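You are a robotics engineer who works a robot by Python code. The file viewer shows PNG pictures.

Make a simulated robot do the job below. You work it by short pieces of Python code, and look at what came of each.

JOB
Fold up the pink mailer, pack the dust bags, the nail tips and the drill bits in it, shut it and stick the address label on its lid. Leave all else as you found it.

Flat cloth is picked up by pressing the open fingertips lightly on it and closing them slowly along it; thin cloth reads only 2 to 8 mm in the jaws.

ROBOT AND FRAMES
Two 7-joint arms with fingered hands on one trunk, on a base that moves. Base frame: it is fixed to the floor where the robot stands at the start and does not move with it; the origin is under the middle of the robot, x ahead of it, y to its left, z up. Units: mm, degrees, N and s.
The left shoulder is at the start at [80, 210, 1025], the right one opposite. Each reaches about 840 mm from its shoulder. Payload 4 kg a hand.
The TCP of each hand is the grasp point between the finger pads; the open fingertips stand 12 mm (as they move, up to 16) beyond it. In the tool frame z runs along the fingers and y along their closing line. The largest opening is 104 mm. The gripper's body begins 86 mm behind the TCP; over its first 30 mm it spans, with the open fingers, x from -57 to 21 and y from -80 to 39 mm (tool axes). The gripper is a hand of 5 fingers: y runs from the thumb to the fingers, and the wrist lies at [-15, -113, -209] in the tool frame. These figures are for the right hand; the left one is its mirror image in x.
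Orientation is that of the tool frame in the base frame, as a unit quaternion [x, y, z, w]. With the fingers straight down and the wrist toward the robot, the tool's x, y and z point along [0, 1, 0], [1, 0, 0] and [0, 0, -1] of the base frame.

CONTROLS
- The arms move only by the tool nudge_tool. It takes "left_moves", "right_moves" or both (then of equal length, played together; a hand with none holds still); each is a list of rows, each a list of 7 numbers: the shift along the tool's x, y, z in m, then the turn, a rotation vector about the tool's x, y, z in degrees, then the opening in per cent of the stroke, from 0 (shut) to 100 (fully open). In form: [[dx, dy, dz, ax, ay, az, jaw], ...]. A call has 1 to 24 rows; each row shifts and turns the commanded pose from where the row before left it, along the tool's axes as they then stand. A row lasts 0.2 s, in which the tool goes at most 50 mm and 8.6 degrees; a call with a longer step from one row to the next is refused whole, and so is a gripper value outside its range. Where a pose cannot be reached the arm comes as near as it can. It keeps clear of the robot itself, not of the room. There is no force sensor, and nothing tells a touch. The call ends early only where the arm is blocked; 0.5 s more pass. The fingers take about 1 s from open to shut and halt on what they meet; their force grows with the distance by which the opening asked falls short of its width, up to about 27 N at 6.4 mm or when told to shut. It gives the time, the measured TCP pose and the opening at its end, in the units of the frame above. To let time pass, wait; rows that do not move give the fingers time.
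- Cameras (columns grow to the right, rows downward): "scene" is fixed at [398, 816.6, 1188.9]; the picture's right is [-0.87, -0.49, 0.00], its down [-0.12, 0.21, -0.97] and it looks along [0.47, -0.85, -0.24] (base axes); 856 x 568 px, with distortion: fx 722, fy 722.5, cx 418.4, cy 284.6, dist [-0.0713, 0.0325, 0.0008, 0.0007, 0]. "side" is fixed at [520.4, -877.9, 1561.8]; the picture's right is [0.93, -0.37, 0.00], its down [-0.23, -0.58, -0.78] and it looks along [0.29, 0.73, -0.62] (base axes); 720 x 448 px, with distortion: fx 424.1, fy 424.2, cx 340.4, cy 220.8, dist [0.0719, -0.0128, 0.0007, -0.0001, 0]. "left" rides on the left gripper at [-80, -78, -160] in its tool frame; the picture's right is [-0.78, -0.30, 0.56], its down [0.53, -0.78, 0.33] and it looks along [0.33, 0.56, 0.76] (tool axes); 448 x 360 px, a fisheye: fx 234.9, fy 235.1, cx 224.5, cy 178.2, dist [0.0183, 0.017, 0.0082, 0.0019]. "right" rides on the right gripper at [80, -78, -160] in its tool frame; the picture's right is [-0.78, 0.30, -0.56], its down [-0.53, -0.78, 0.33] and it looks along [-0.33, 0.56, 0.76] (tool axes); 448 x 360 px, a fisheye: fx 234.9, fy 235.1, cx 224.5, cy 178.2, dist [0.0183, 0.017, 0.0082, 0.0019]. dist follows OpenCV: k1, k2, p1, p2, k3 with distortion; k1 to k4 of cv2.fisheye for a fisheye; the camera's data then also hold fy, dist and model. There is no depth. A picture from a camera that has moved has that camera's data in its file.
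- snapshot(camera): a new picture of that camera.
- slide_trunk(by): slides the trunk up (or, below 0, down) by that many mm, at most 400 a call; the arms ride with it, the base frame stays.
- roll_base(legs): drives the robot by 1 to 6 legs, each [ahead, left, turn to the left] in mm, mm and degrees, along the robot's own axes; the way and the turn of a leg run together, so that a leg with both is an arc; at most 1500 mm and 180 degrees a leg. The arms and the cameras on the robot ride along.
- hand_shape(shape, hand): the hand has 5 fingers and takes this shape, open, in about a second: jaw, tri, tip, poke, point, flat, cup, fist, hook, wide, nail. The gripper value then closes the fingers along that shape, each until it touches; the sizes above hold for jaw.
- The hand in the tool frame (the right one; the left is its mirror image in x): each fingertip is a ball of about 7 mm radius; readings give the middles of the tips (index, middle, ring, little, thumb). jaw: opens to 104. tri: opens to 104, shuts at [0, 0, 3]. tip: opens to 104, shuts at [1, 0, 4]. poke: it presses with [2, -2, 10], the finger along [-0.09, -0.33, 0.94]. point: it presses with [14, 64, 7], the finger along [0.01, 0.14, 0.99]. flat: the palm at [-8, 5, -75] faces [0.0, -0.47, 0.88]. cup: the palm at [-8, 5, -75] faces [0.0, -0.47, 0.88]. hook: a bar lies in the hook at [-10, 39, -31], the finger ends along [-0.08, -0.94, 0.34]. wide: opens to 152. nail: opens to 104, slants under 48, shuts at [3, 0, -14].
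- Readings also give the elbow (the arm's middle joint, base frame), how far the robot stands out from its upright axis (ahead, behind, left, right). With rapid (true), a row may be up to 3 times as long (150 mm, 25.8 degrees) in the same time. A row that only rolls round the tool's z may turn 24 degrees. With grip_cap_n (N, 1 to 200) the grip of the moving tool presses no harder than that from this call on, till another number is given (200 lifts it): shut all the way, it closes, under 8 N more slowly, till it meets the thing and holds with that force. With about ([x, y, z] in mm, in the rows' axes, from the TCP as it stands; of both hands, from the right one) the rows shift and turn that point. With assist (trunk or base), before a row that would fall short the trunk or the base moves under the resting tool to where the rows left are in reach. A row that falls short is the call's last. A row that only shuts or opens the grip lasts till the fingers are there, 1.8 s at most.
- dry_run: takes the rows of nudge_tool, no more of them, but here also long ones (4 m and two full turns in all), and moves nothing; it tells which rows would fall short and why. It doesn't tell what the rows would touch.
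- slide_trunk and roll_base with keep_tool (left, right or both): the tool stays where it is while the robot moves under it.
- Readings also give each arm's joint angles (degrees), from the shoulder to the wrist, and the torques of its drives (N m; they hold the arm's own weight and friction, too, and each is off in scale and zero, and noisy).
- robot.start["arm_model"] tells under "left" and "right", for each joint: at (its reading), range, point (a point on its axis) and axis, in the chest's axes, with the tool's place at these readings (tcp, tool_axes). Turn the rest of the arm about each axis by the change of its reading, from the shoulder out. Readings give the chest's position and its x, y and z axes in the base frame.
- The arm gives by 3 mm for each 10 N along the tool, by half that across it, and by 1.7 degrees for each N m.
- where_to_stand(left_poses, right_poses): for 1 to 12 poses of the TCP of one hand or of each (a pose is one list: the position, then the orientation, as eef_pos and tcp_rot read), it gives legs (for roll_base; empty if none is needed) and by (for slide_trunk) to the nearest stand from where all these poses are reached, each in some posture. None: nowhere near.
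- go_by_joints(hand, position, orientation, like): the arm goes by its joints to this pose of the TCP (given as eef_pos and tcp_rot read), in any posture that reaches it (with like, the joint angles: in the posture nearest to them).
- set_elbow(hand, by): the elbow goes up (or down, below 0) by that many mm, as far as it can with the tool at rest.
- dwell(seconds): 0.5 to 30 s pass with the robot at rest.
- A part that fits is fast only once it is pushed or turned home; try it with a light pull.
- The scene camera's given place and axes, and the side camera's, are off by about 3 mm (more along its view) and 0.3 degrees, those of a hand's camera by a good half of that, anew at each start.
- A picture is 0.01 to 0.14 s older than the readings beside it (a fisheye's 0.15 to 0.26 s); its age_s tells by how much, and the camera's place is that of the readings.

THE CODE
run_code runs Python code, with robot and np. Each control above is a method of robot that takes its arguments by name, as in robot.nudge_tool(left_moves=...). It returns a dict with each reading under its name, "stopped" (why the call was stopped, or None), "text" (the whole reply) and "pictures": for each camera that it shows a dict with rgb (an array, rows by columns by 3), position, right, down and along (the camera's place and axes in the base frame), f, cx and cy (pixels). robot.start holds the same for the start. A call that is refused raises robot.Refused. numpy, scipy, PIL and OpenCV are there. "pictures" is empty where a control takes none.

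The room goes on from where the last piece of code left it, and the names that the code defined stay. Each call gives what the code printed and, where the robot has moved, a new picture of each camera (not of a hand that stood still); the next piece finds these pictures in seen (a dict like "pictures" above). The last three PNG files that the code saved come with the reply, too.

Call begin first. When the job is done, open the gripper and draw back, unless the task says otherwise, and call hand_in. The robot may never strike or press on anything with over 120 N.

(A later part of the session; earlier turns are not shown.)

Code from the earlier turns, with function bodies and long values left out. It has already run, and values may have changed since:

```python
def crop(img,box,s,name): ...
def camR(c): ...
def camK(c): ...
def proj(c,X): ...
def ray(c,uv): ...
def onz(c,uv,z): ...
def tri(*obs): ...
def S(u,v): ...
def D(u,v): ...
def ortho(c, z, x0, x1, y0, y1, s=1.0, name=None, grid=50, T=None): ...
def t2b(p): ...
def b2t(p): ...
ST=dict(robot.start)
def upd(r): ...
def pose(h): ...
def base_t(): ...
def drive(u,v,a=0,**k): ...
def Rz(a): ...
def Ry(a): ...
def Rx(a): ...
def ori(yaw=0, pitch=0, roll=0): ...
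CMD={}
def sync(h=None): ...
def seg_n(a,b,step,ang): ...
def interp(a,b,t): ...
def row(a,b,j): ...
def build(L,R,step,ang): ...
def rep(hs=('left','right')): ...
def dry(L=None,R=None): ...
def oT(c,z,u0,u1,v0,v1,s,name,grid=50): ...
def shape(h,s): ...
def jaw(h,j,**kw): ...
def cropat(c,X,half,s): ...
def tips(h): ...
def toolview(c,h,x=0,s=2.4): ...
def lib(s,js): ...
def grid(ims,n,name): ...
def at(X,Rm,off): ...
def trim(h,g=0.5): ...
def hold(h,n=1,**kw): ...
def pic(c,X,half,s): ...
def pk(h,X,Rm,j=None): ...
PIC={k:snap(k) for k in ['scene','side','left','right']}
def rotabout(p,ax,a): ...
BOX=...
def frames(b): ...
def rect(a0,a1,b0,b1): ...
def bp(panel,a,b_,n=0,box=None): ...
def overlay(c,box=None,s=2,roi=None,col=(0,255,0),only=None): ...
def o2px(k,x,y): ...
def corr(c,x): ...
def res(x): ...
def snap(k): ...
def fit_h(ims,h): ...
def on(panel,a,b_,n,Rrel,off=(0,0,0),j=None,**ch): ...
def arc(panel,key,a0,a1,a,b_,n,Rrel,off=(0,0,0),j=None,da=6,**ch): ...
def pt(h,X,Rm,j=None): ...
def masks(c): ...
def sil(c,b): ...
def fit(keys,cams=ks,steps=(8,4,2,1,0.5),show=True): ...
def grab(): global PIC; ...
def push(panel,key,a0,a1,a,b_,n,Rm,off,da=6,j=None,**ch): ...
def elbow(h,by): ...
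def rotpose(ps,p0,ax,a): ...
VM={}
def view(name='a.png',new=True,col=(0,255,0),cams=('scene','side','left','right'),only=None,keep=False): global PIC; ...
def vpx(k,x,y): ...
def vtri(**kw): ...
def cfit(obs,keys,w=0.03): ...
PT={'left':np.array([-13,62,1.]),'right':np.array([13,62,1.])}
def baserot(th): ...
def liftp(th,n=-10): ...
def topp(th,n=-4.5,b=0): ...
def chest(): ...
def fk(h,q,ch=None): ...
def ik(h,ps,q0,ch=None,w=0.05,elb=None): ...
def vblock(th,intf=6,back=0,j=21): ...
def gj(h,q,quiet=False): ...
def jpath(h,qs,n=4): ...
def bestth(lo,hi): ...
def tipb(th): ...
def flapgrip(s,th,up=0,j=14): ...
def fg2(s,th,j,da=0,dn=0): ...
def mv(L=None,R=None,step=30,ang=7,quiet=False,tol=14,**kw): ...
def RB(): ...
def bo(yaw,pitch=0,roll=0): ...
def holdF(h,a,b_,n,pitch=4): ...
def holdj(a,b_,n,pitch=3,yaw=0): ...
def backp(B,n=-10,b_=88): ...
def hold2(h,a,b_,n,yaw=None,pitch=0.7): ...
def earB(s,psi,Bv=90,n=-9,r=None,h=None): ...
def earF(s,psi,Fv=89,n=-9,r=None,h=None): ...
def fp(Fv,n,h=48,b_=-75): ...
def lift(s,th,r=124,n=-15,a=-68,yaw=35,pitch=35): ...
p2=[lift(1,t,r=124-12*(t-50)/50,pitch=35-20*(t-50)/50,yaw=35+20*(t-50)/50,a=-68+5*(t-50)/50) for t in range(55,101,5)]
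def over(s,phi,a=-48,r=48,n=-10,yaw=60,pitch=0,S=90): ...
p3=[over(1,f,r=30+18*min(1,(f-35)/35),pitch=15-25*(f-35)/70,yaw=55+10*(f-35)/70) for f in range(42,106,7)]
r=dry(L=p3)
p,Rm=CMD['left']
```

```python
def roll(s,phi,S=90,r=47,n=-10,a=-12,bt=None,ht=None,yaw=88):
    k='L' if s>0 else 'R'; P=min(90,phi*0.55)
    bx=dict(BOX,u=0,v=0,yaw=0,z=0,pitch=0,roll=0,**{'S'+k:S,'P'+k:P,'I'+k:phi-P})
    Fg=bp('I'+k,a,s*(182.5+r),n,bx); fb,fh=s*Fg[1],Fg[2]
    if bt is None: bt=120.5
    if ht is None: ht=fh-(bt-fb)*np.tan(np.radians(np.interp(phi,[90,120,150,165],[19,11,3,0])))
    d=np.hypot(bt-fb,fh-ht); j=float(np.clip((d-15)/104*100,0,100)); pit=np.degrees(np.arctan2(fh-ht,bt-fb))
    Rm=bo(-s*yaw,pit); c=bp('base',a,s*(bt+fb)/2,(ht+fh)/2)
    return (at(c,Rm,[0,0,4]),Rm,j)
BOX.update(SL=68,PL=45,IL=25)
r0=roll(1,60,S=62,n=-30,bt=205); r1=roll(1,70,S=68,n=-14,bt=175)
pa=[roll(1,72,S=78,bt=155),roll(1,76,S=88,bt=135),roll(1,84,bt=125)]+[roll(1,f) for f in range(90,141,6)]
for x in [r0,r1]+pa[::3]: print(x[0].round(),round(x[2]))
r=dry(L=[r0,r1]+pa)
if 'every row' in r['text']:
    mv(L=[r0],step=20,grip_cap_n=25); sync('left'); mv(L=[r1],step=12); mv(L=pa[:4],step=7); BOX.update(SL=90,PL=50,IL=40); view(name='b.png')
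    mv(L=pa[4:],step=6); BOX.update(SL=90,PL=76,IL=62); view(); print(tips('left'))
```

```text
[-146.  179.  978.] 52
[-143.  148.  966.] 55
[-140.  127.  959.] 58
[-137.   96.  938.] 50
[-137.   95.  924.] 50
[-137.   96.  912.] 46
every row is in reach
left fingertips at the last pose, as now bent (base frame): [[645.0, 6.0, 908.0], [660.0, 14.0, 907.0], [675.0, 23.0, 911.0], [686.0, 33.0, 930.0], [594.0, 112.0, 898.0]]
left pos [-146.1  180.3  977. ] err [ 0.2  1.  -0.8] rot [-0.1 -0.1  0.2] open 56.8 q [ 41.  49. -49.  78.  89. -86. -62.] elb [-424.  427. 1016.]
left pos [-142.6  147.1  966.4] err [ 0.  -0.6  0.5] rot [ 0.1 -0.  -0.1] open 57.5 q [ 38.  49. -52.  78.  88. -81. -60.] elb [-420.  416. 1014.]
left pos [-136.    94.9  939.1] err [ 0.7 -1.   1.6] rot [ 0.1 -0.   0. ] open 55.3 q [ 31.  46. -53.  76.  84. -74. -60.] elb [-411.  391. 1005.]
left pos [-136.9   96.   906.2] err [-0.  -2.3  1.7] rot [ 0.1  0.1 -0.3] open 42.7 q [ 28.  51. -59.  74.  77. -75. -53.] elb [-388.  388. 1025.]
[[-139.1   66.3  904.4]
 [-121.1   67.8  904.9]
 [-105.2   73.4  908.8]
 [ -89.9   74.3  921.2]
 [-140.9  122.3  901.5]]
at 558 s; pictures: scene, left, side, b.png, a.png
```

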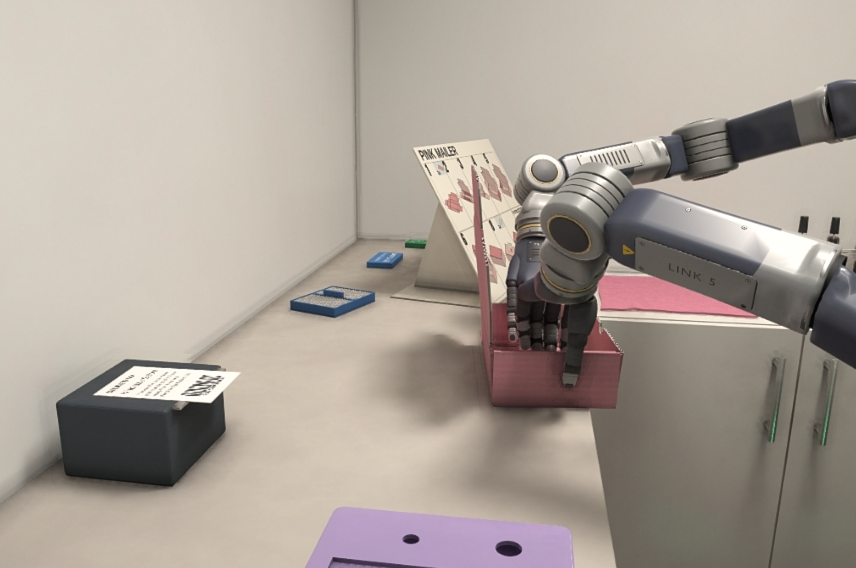

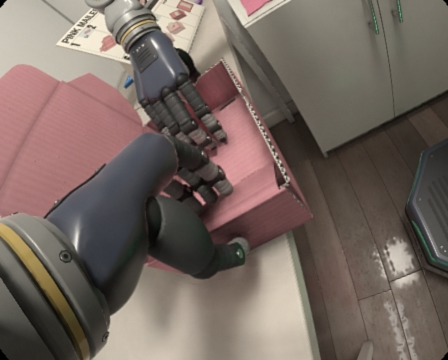

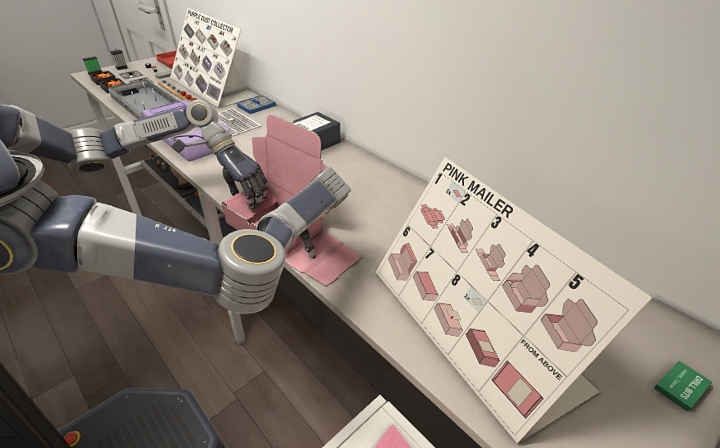

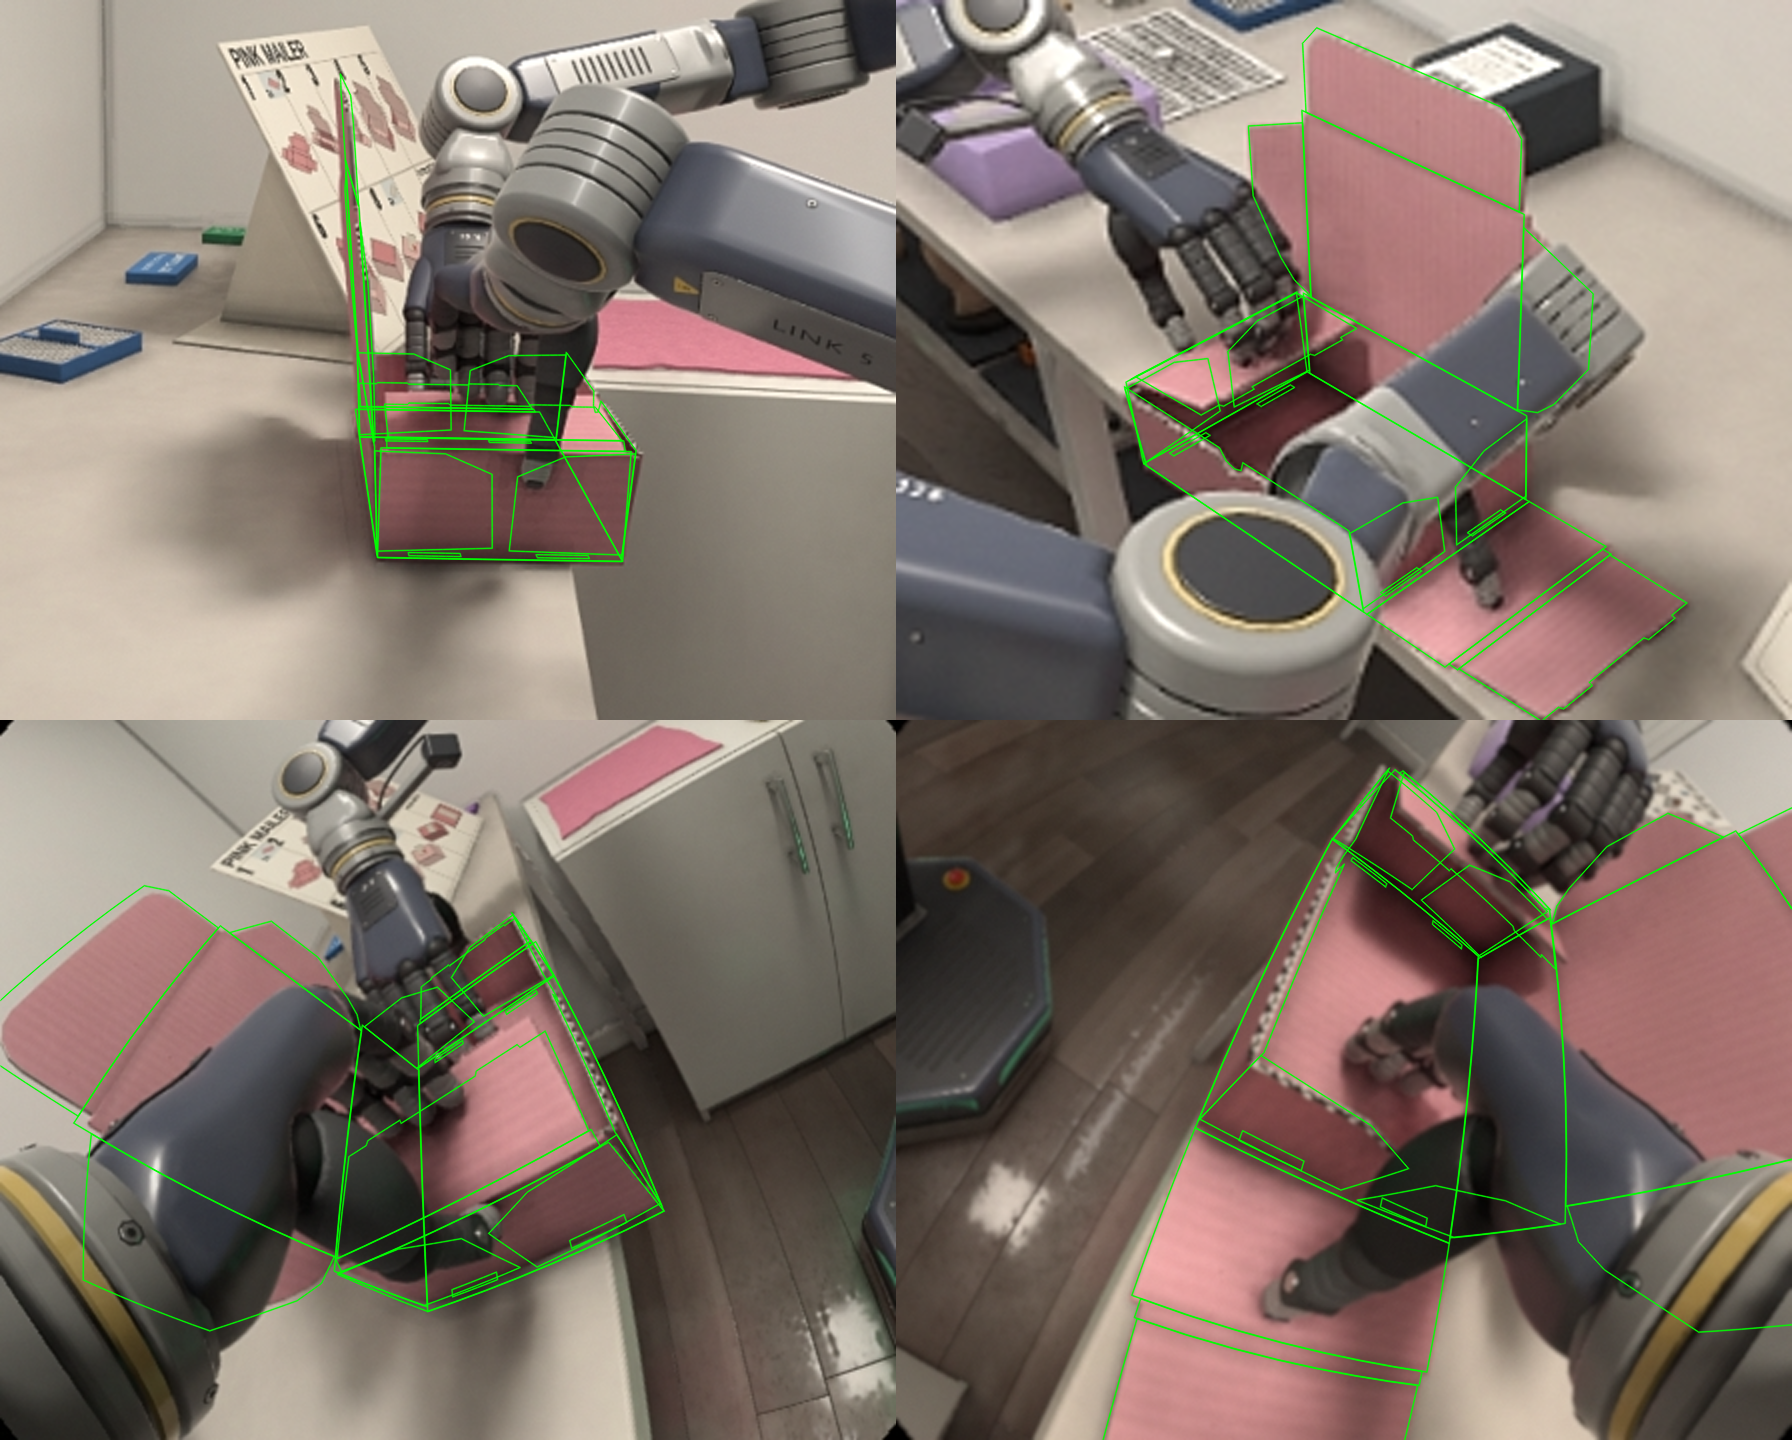

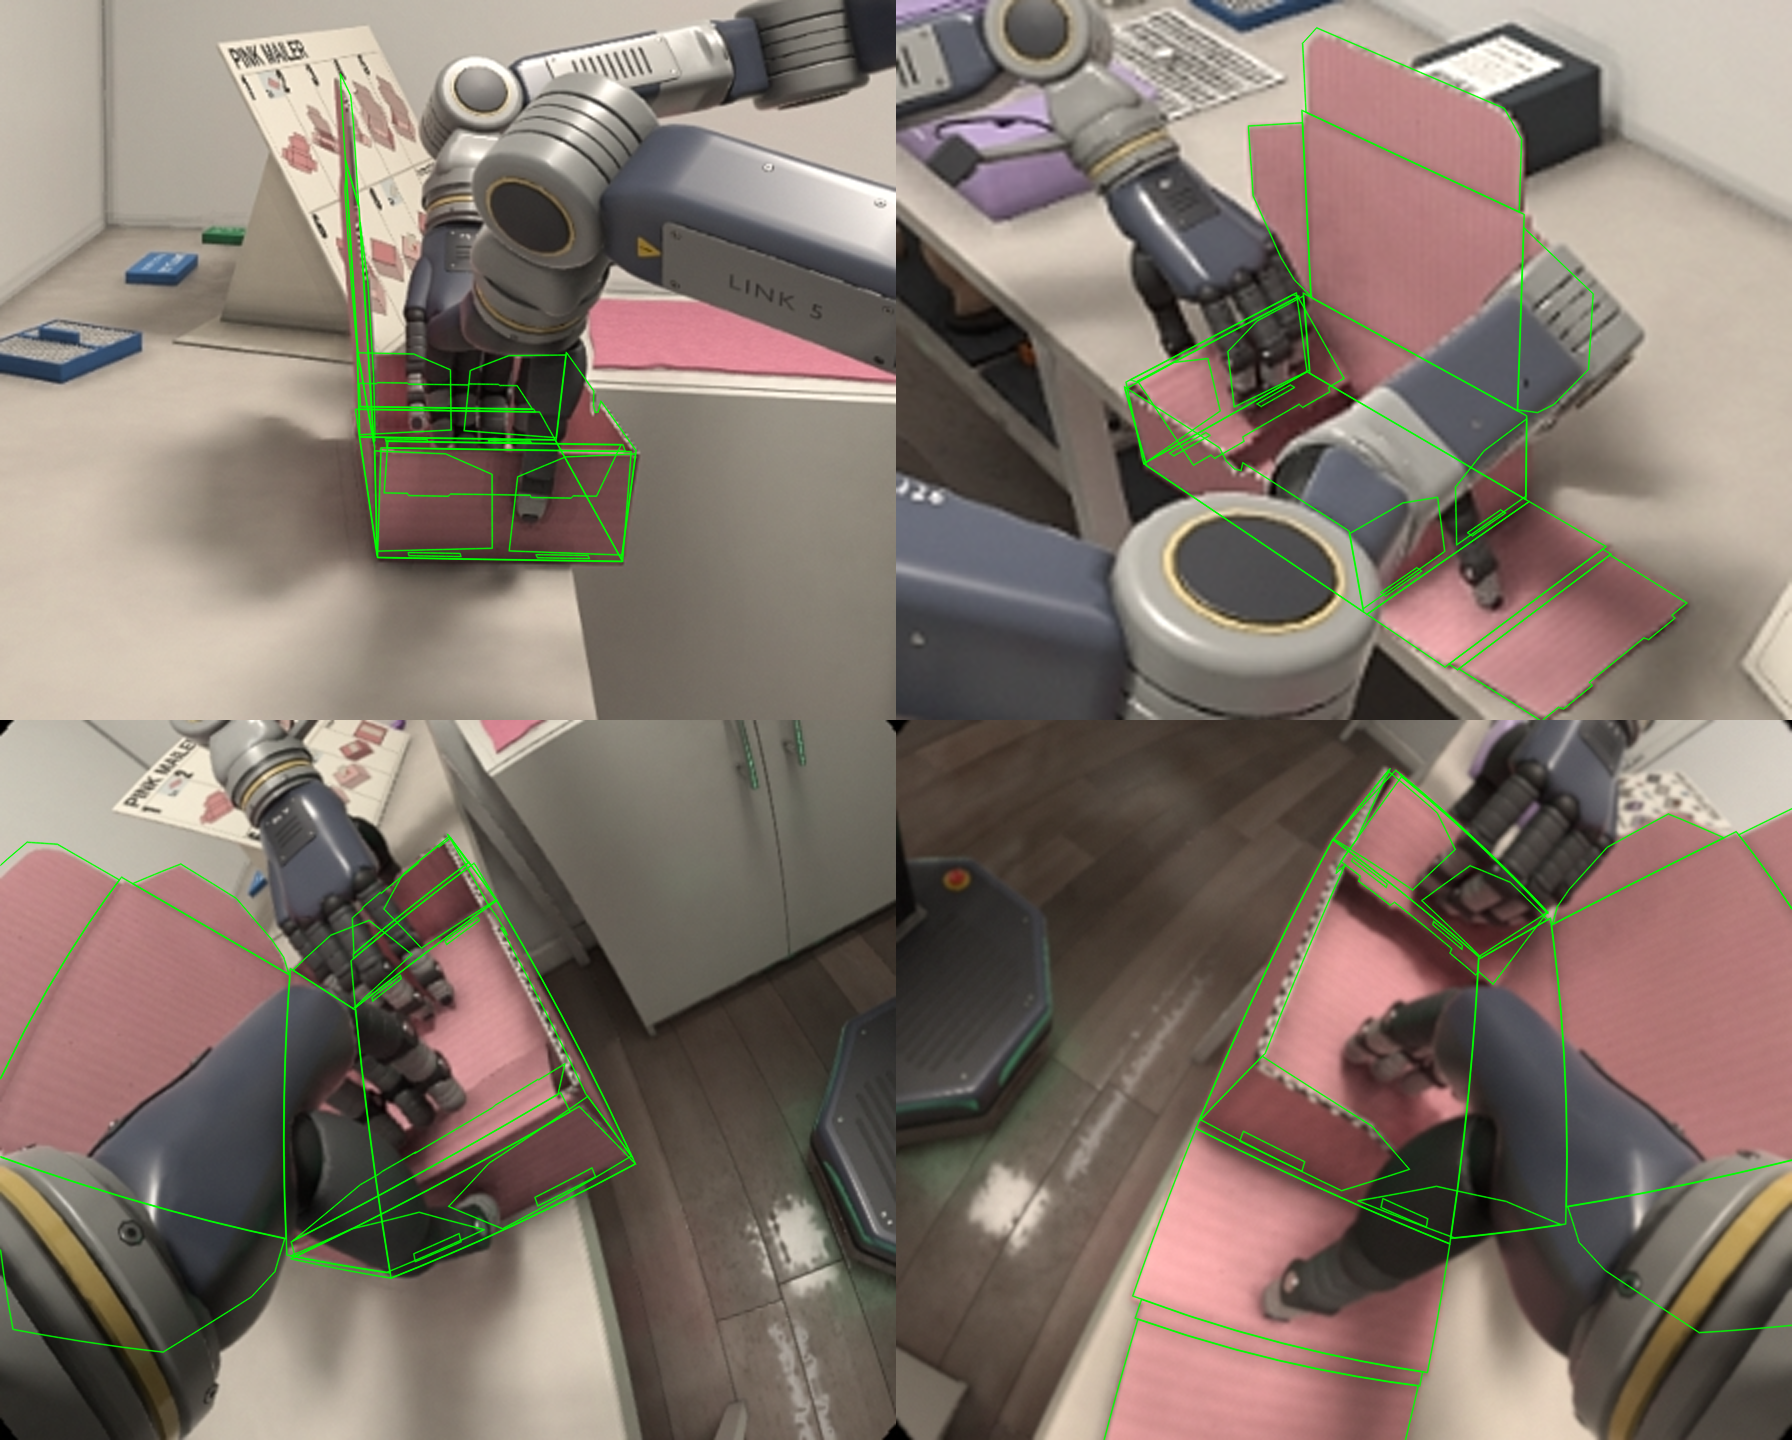

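```python
pb=[roll(1,f,r=45,bt=119.5) for f in range(144,181,5)]
print([(x[0].round(1),round(x[2])) for x in pb[-1:]])
mv(L=pb,step=4)
print(tips('left'))
p,Rm=CMD['left']
Rm=bo(-88,0); mv(L=[(at(bp('base',-12,104.5,22),Rm,[0,0,4]),Rm,2)],step=3)
jaw('left',0); rep(['left']); print(tips('left'))
BOX.update(SL=90,PL=90,IL=90)
view(col=None)
```

```text
[(array([-138.4,  111.3,  889.4]), 13)]
left pos [-137.9  108.5  893.2] err [ 0.5 -2.8  3.8] rot [-0.1 -0.3 -0.4] open 26.8 q [ 27.  52. -61.  73.  73. -77. -51.] elb [-385.  391. 1031.]
[[-140.5   86.8  889.3]
 [-123.    88.6  889.7]
 [-106.5   91.3  893.4]
 [ -93.8   97.2  905.8]
 [-140.8  120.2  891.9]]
left pos [-137.8  108.8  893.2] err [ 0.5 -1.6  3.5] rot [-0.1 -0.3 -0.4] open 25.2 q [ 27.  52. -61.  73.  73. -77. -51.] elb [-380.  390. 1030.]
left pos [-138.   108.9  892.9] err [ 0.3 -1.6  3.2] rot [-0.1 -0.3 -0.4] open 24.8 q [ 27.  52. -61.  73.  73. -77. -51.] elb [-380.  390. 1030.]
[[-140.8   88.   889.8]
 [-123.8   88.7  890.4]
 [-107.    93.2  892.7]
 [ -93.9   97.5  905.5]
 [-140.2  121.6  892.3]]
at 564 s; pictures: scene, left, side, a.png
```

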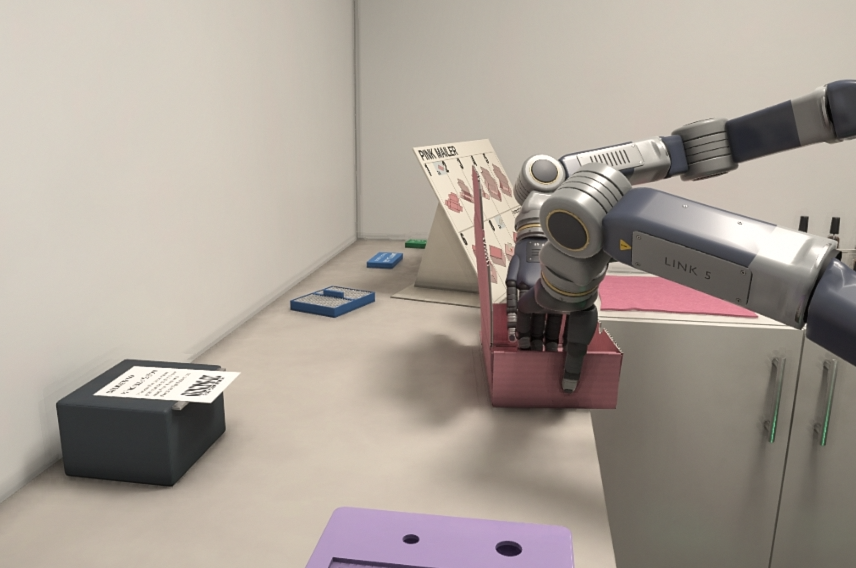

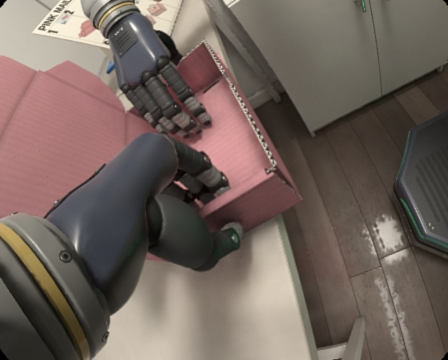

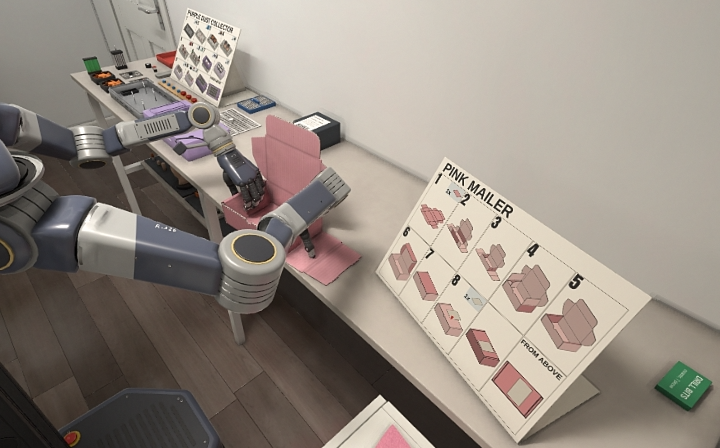

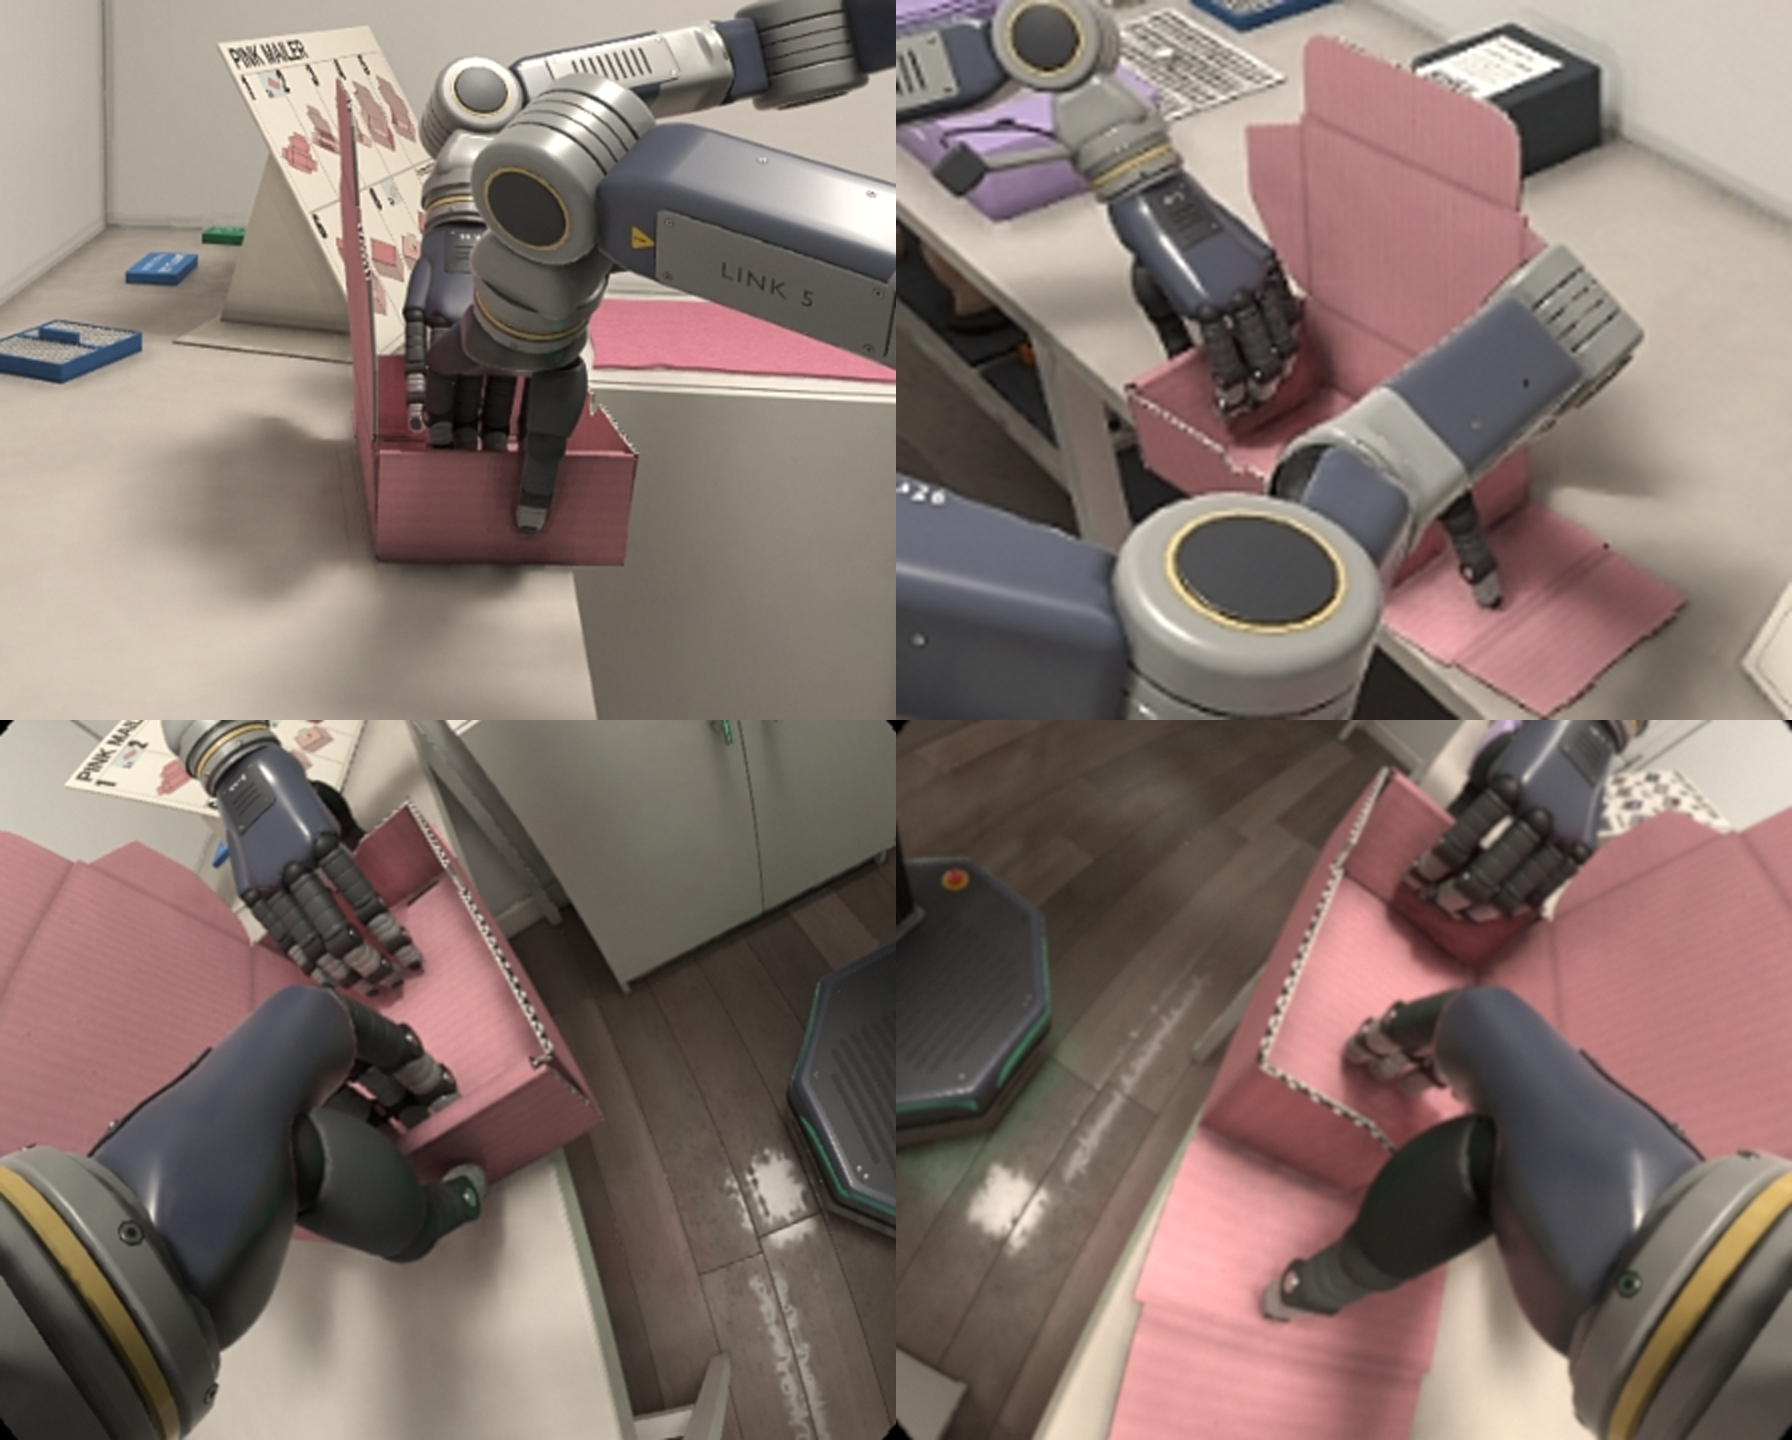

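```python
X=bp('base',0,100,25)
def zoom(X,half=(60,45,80,80),name='z.png',cams=('scene','side','left','right'),col=None,only=None,size=800):
    ims=[]
    for k,hf in zip(cams,half):
        c=PIC[k]; uv=proj(c,t2b(X))[0]
        x0=int(np.clip(uv[0]-hf,0,c['rgb'].shape[1]-2*hf)); y0=int(np.clip(uv[1]-hf,0,c['rgb'].shape[0]-2*hf))
        s_=max(1,int(size/(2*hf)))
        im=overlay(c,s=s_,roi=(x0,y0,x0+2*hf,y0+2*hf),col=col,only=only)
        o=np.zeros((size,size,3),np.uint8); o[:im.shape[0],:im.shape[1]]=im[:size,:size]; ims.append(o)
        VM[k]=(size*((len(ims)-1)%2),size*((len(ims)-1)//2),x0,y0,s_)
    grid(ims,2,name)
zoom(X,half=(80,40,100,57),name='z.png')
zoom(X,half=(80,40,100,57),name='y.png',col=(0,255,0),only=['base','IL','PL'])
print(ST['left_fingertips'], ST.get('left_joint torques', [k for k in ST if 'left' in k]))
```

```text
[[-5.8, 20.2, 3.1], [11.1, 22.0, 2.6], [28.4, 19.9, 0.4], [42.1, 17.6, -12.3], [-0.4, -12.9, 0.6]] [2.34, 9.1, 2.56, 1.73, -0.7, -0.71, -0.01]
at 564 s; pictures: z.png, y.png
```

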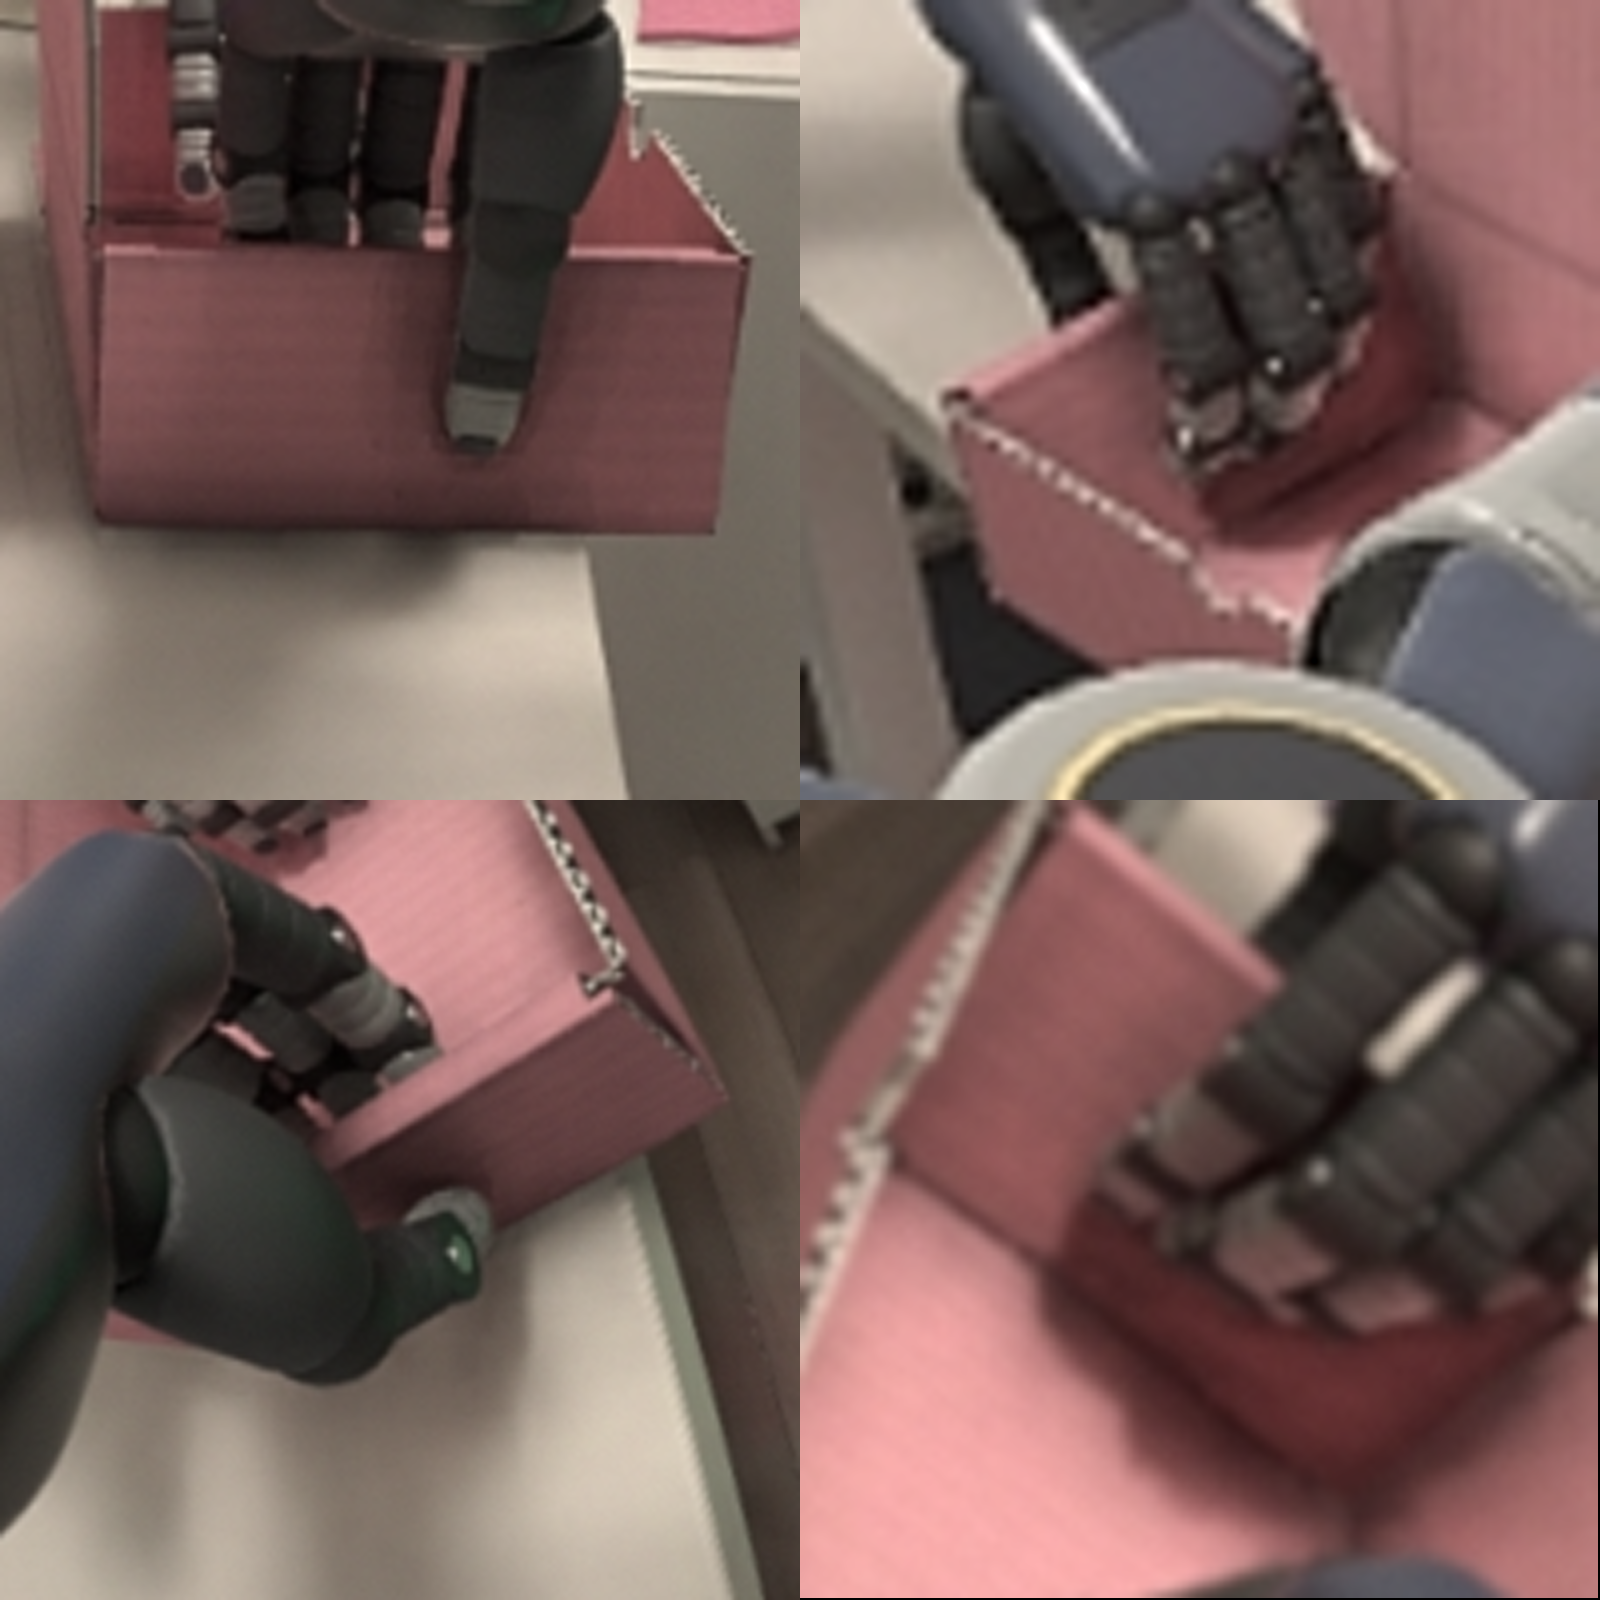

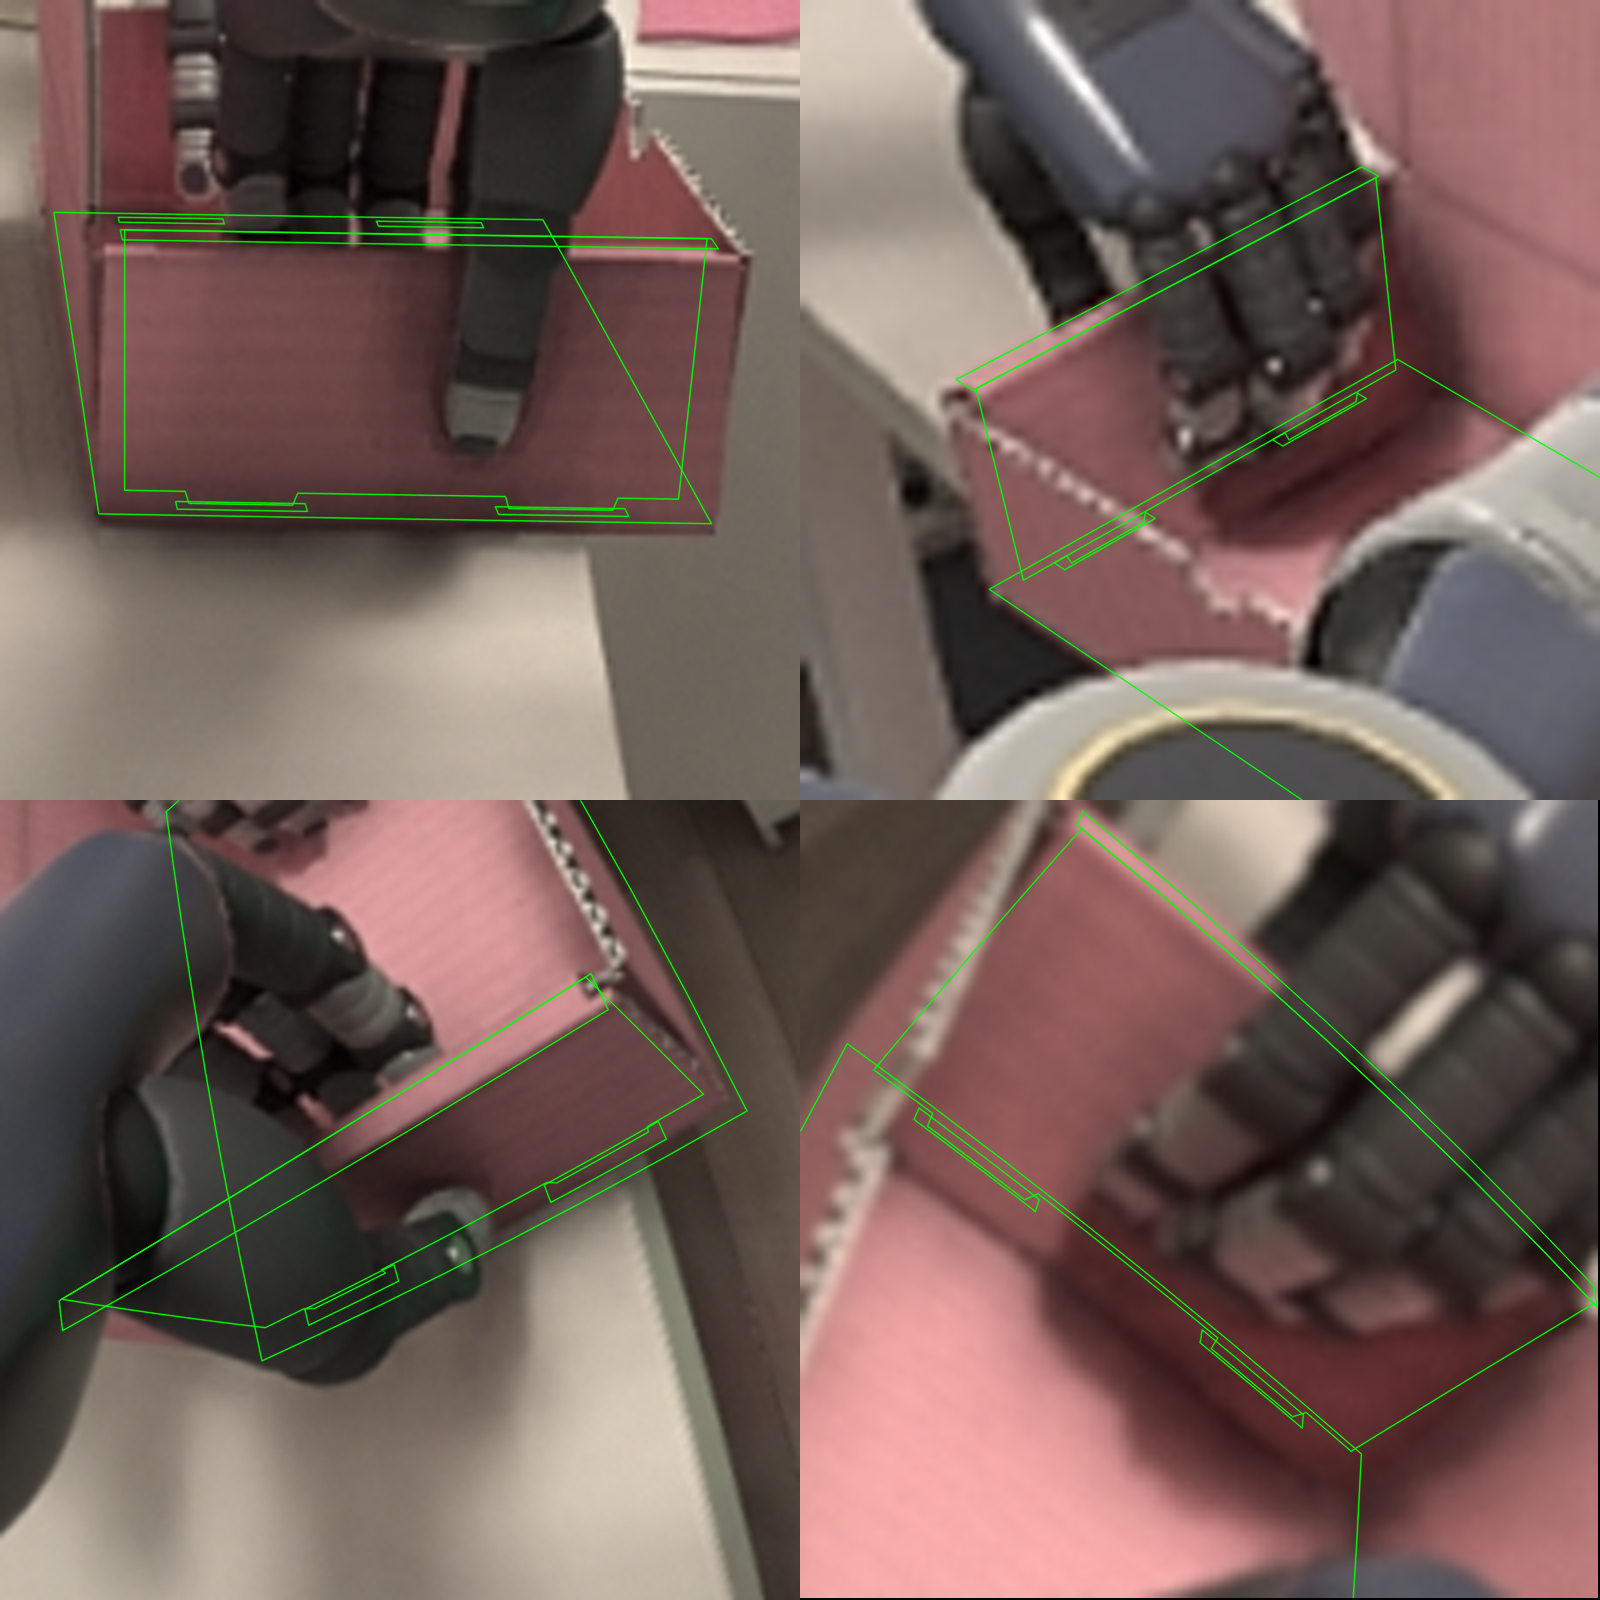

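```python
p,Rm=CMD['left']
mv(L=[(p+[0,0,3.5],Rm,0)],step=2); print(ST['left_fingertips'])
T=tips('left')[4]; ax=RB()@np.array([1.,0,0]); c0=CMD['left']
for a_ in (4,8,12):
    q=rotpose(c0,T,ax,-a_)
    mv(L=[(q[0],q[1],0)],ang=2); print(tips('left')[[0,1,4]].round(1).tolist())
    if ST['left_opening']<17: break
grab(); zoom(X,half=(80,40,100,57),name='y.png',col=(0,255,0),only=['base','IL','PL'])
```

```text
left pos [-138.2  109.8  894.1] err [ 0.1 -0.6  0.9] rot [-0.2 -0.1 -0.2] open 23.7 q [ 27.  52. -61.  73.  73. -77. -51.] elb [-384.  387. 1033.]
[[-7.0, 20.6, 3.7], [11.1, 22.0, 2.6], [28.4, 19.9, 0.4], [42.1, 17.6, -12.3], [-1.3, -11.3, 0.7]]
left pos [-138.1  110.2  893.2] err [ 0.1 -0.2 -0.7] rot [ 0.2 -0.1 -0.5] open 20.3 q [ 29.  50. -60.  74.  75. -76. -54.] elb [-391.  394. 1023.]
[[-141.4, 90.9, 891.0], [-123.7, 92.9, 890.4], [-140.9, 120.6, 891.2]]
left pos [-139.6  111.4  892.7] err [-1.3  0.9 -2. ] rot [ 0.7 -0.1 -0.4] open 18.9 q [ 30.  48. -58.  74.  77. -75. -57.] elb [-402.  395. 1013.]
[[-142.3, 95.5, 891.6], [-125.6, 97.2, 892.3], [-142.1, 119.2, 891.3]]
left pos [-138.9  113.2  894.5] err [-0.5  2.6 -0.9] rot [ 0.3  0.4 -0.4] open 12.2 q [ 31.  47. -56.  73.  80. -75. -60.] elb [-409.  391. 1008.]
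[[-141.7, 101.8, 894.2], [-126.4, 102.5, 892.5], [-140.7, 119.3, 893.4]]
at 569 s; pictures: scene, left, side, y.png
```

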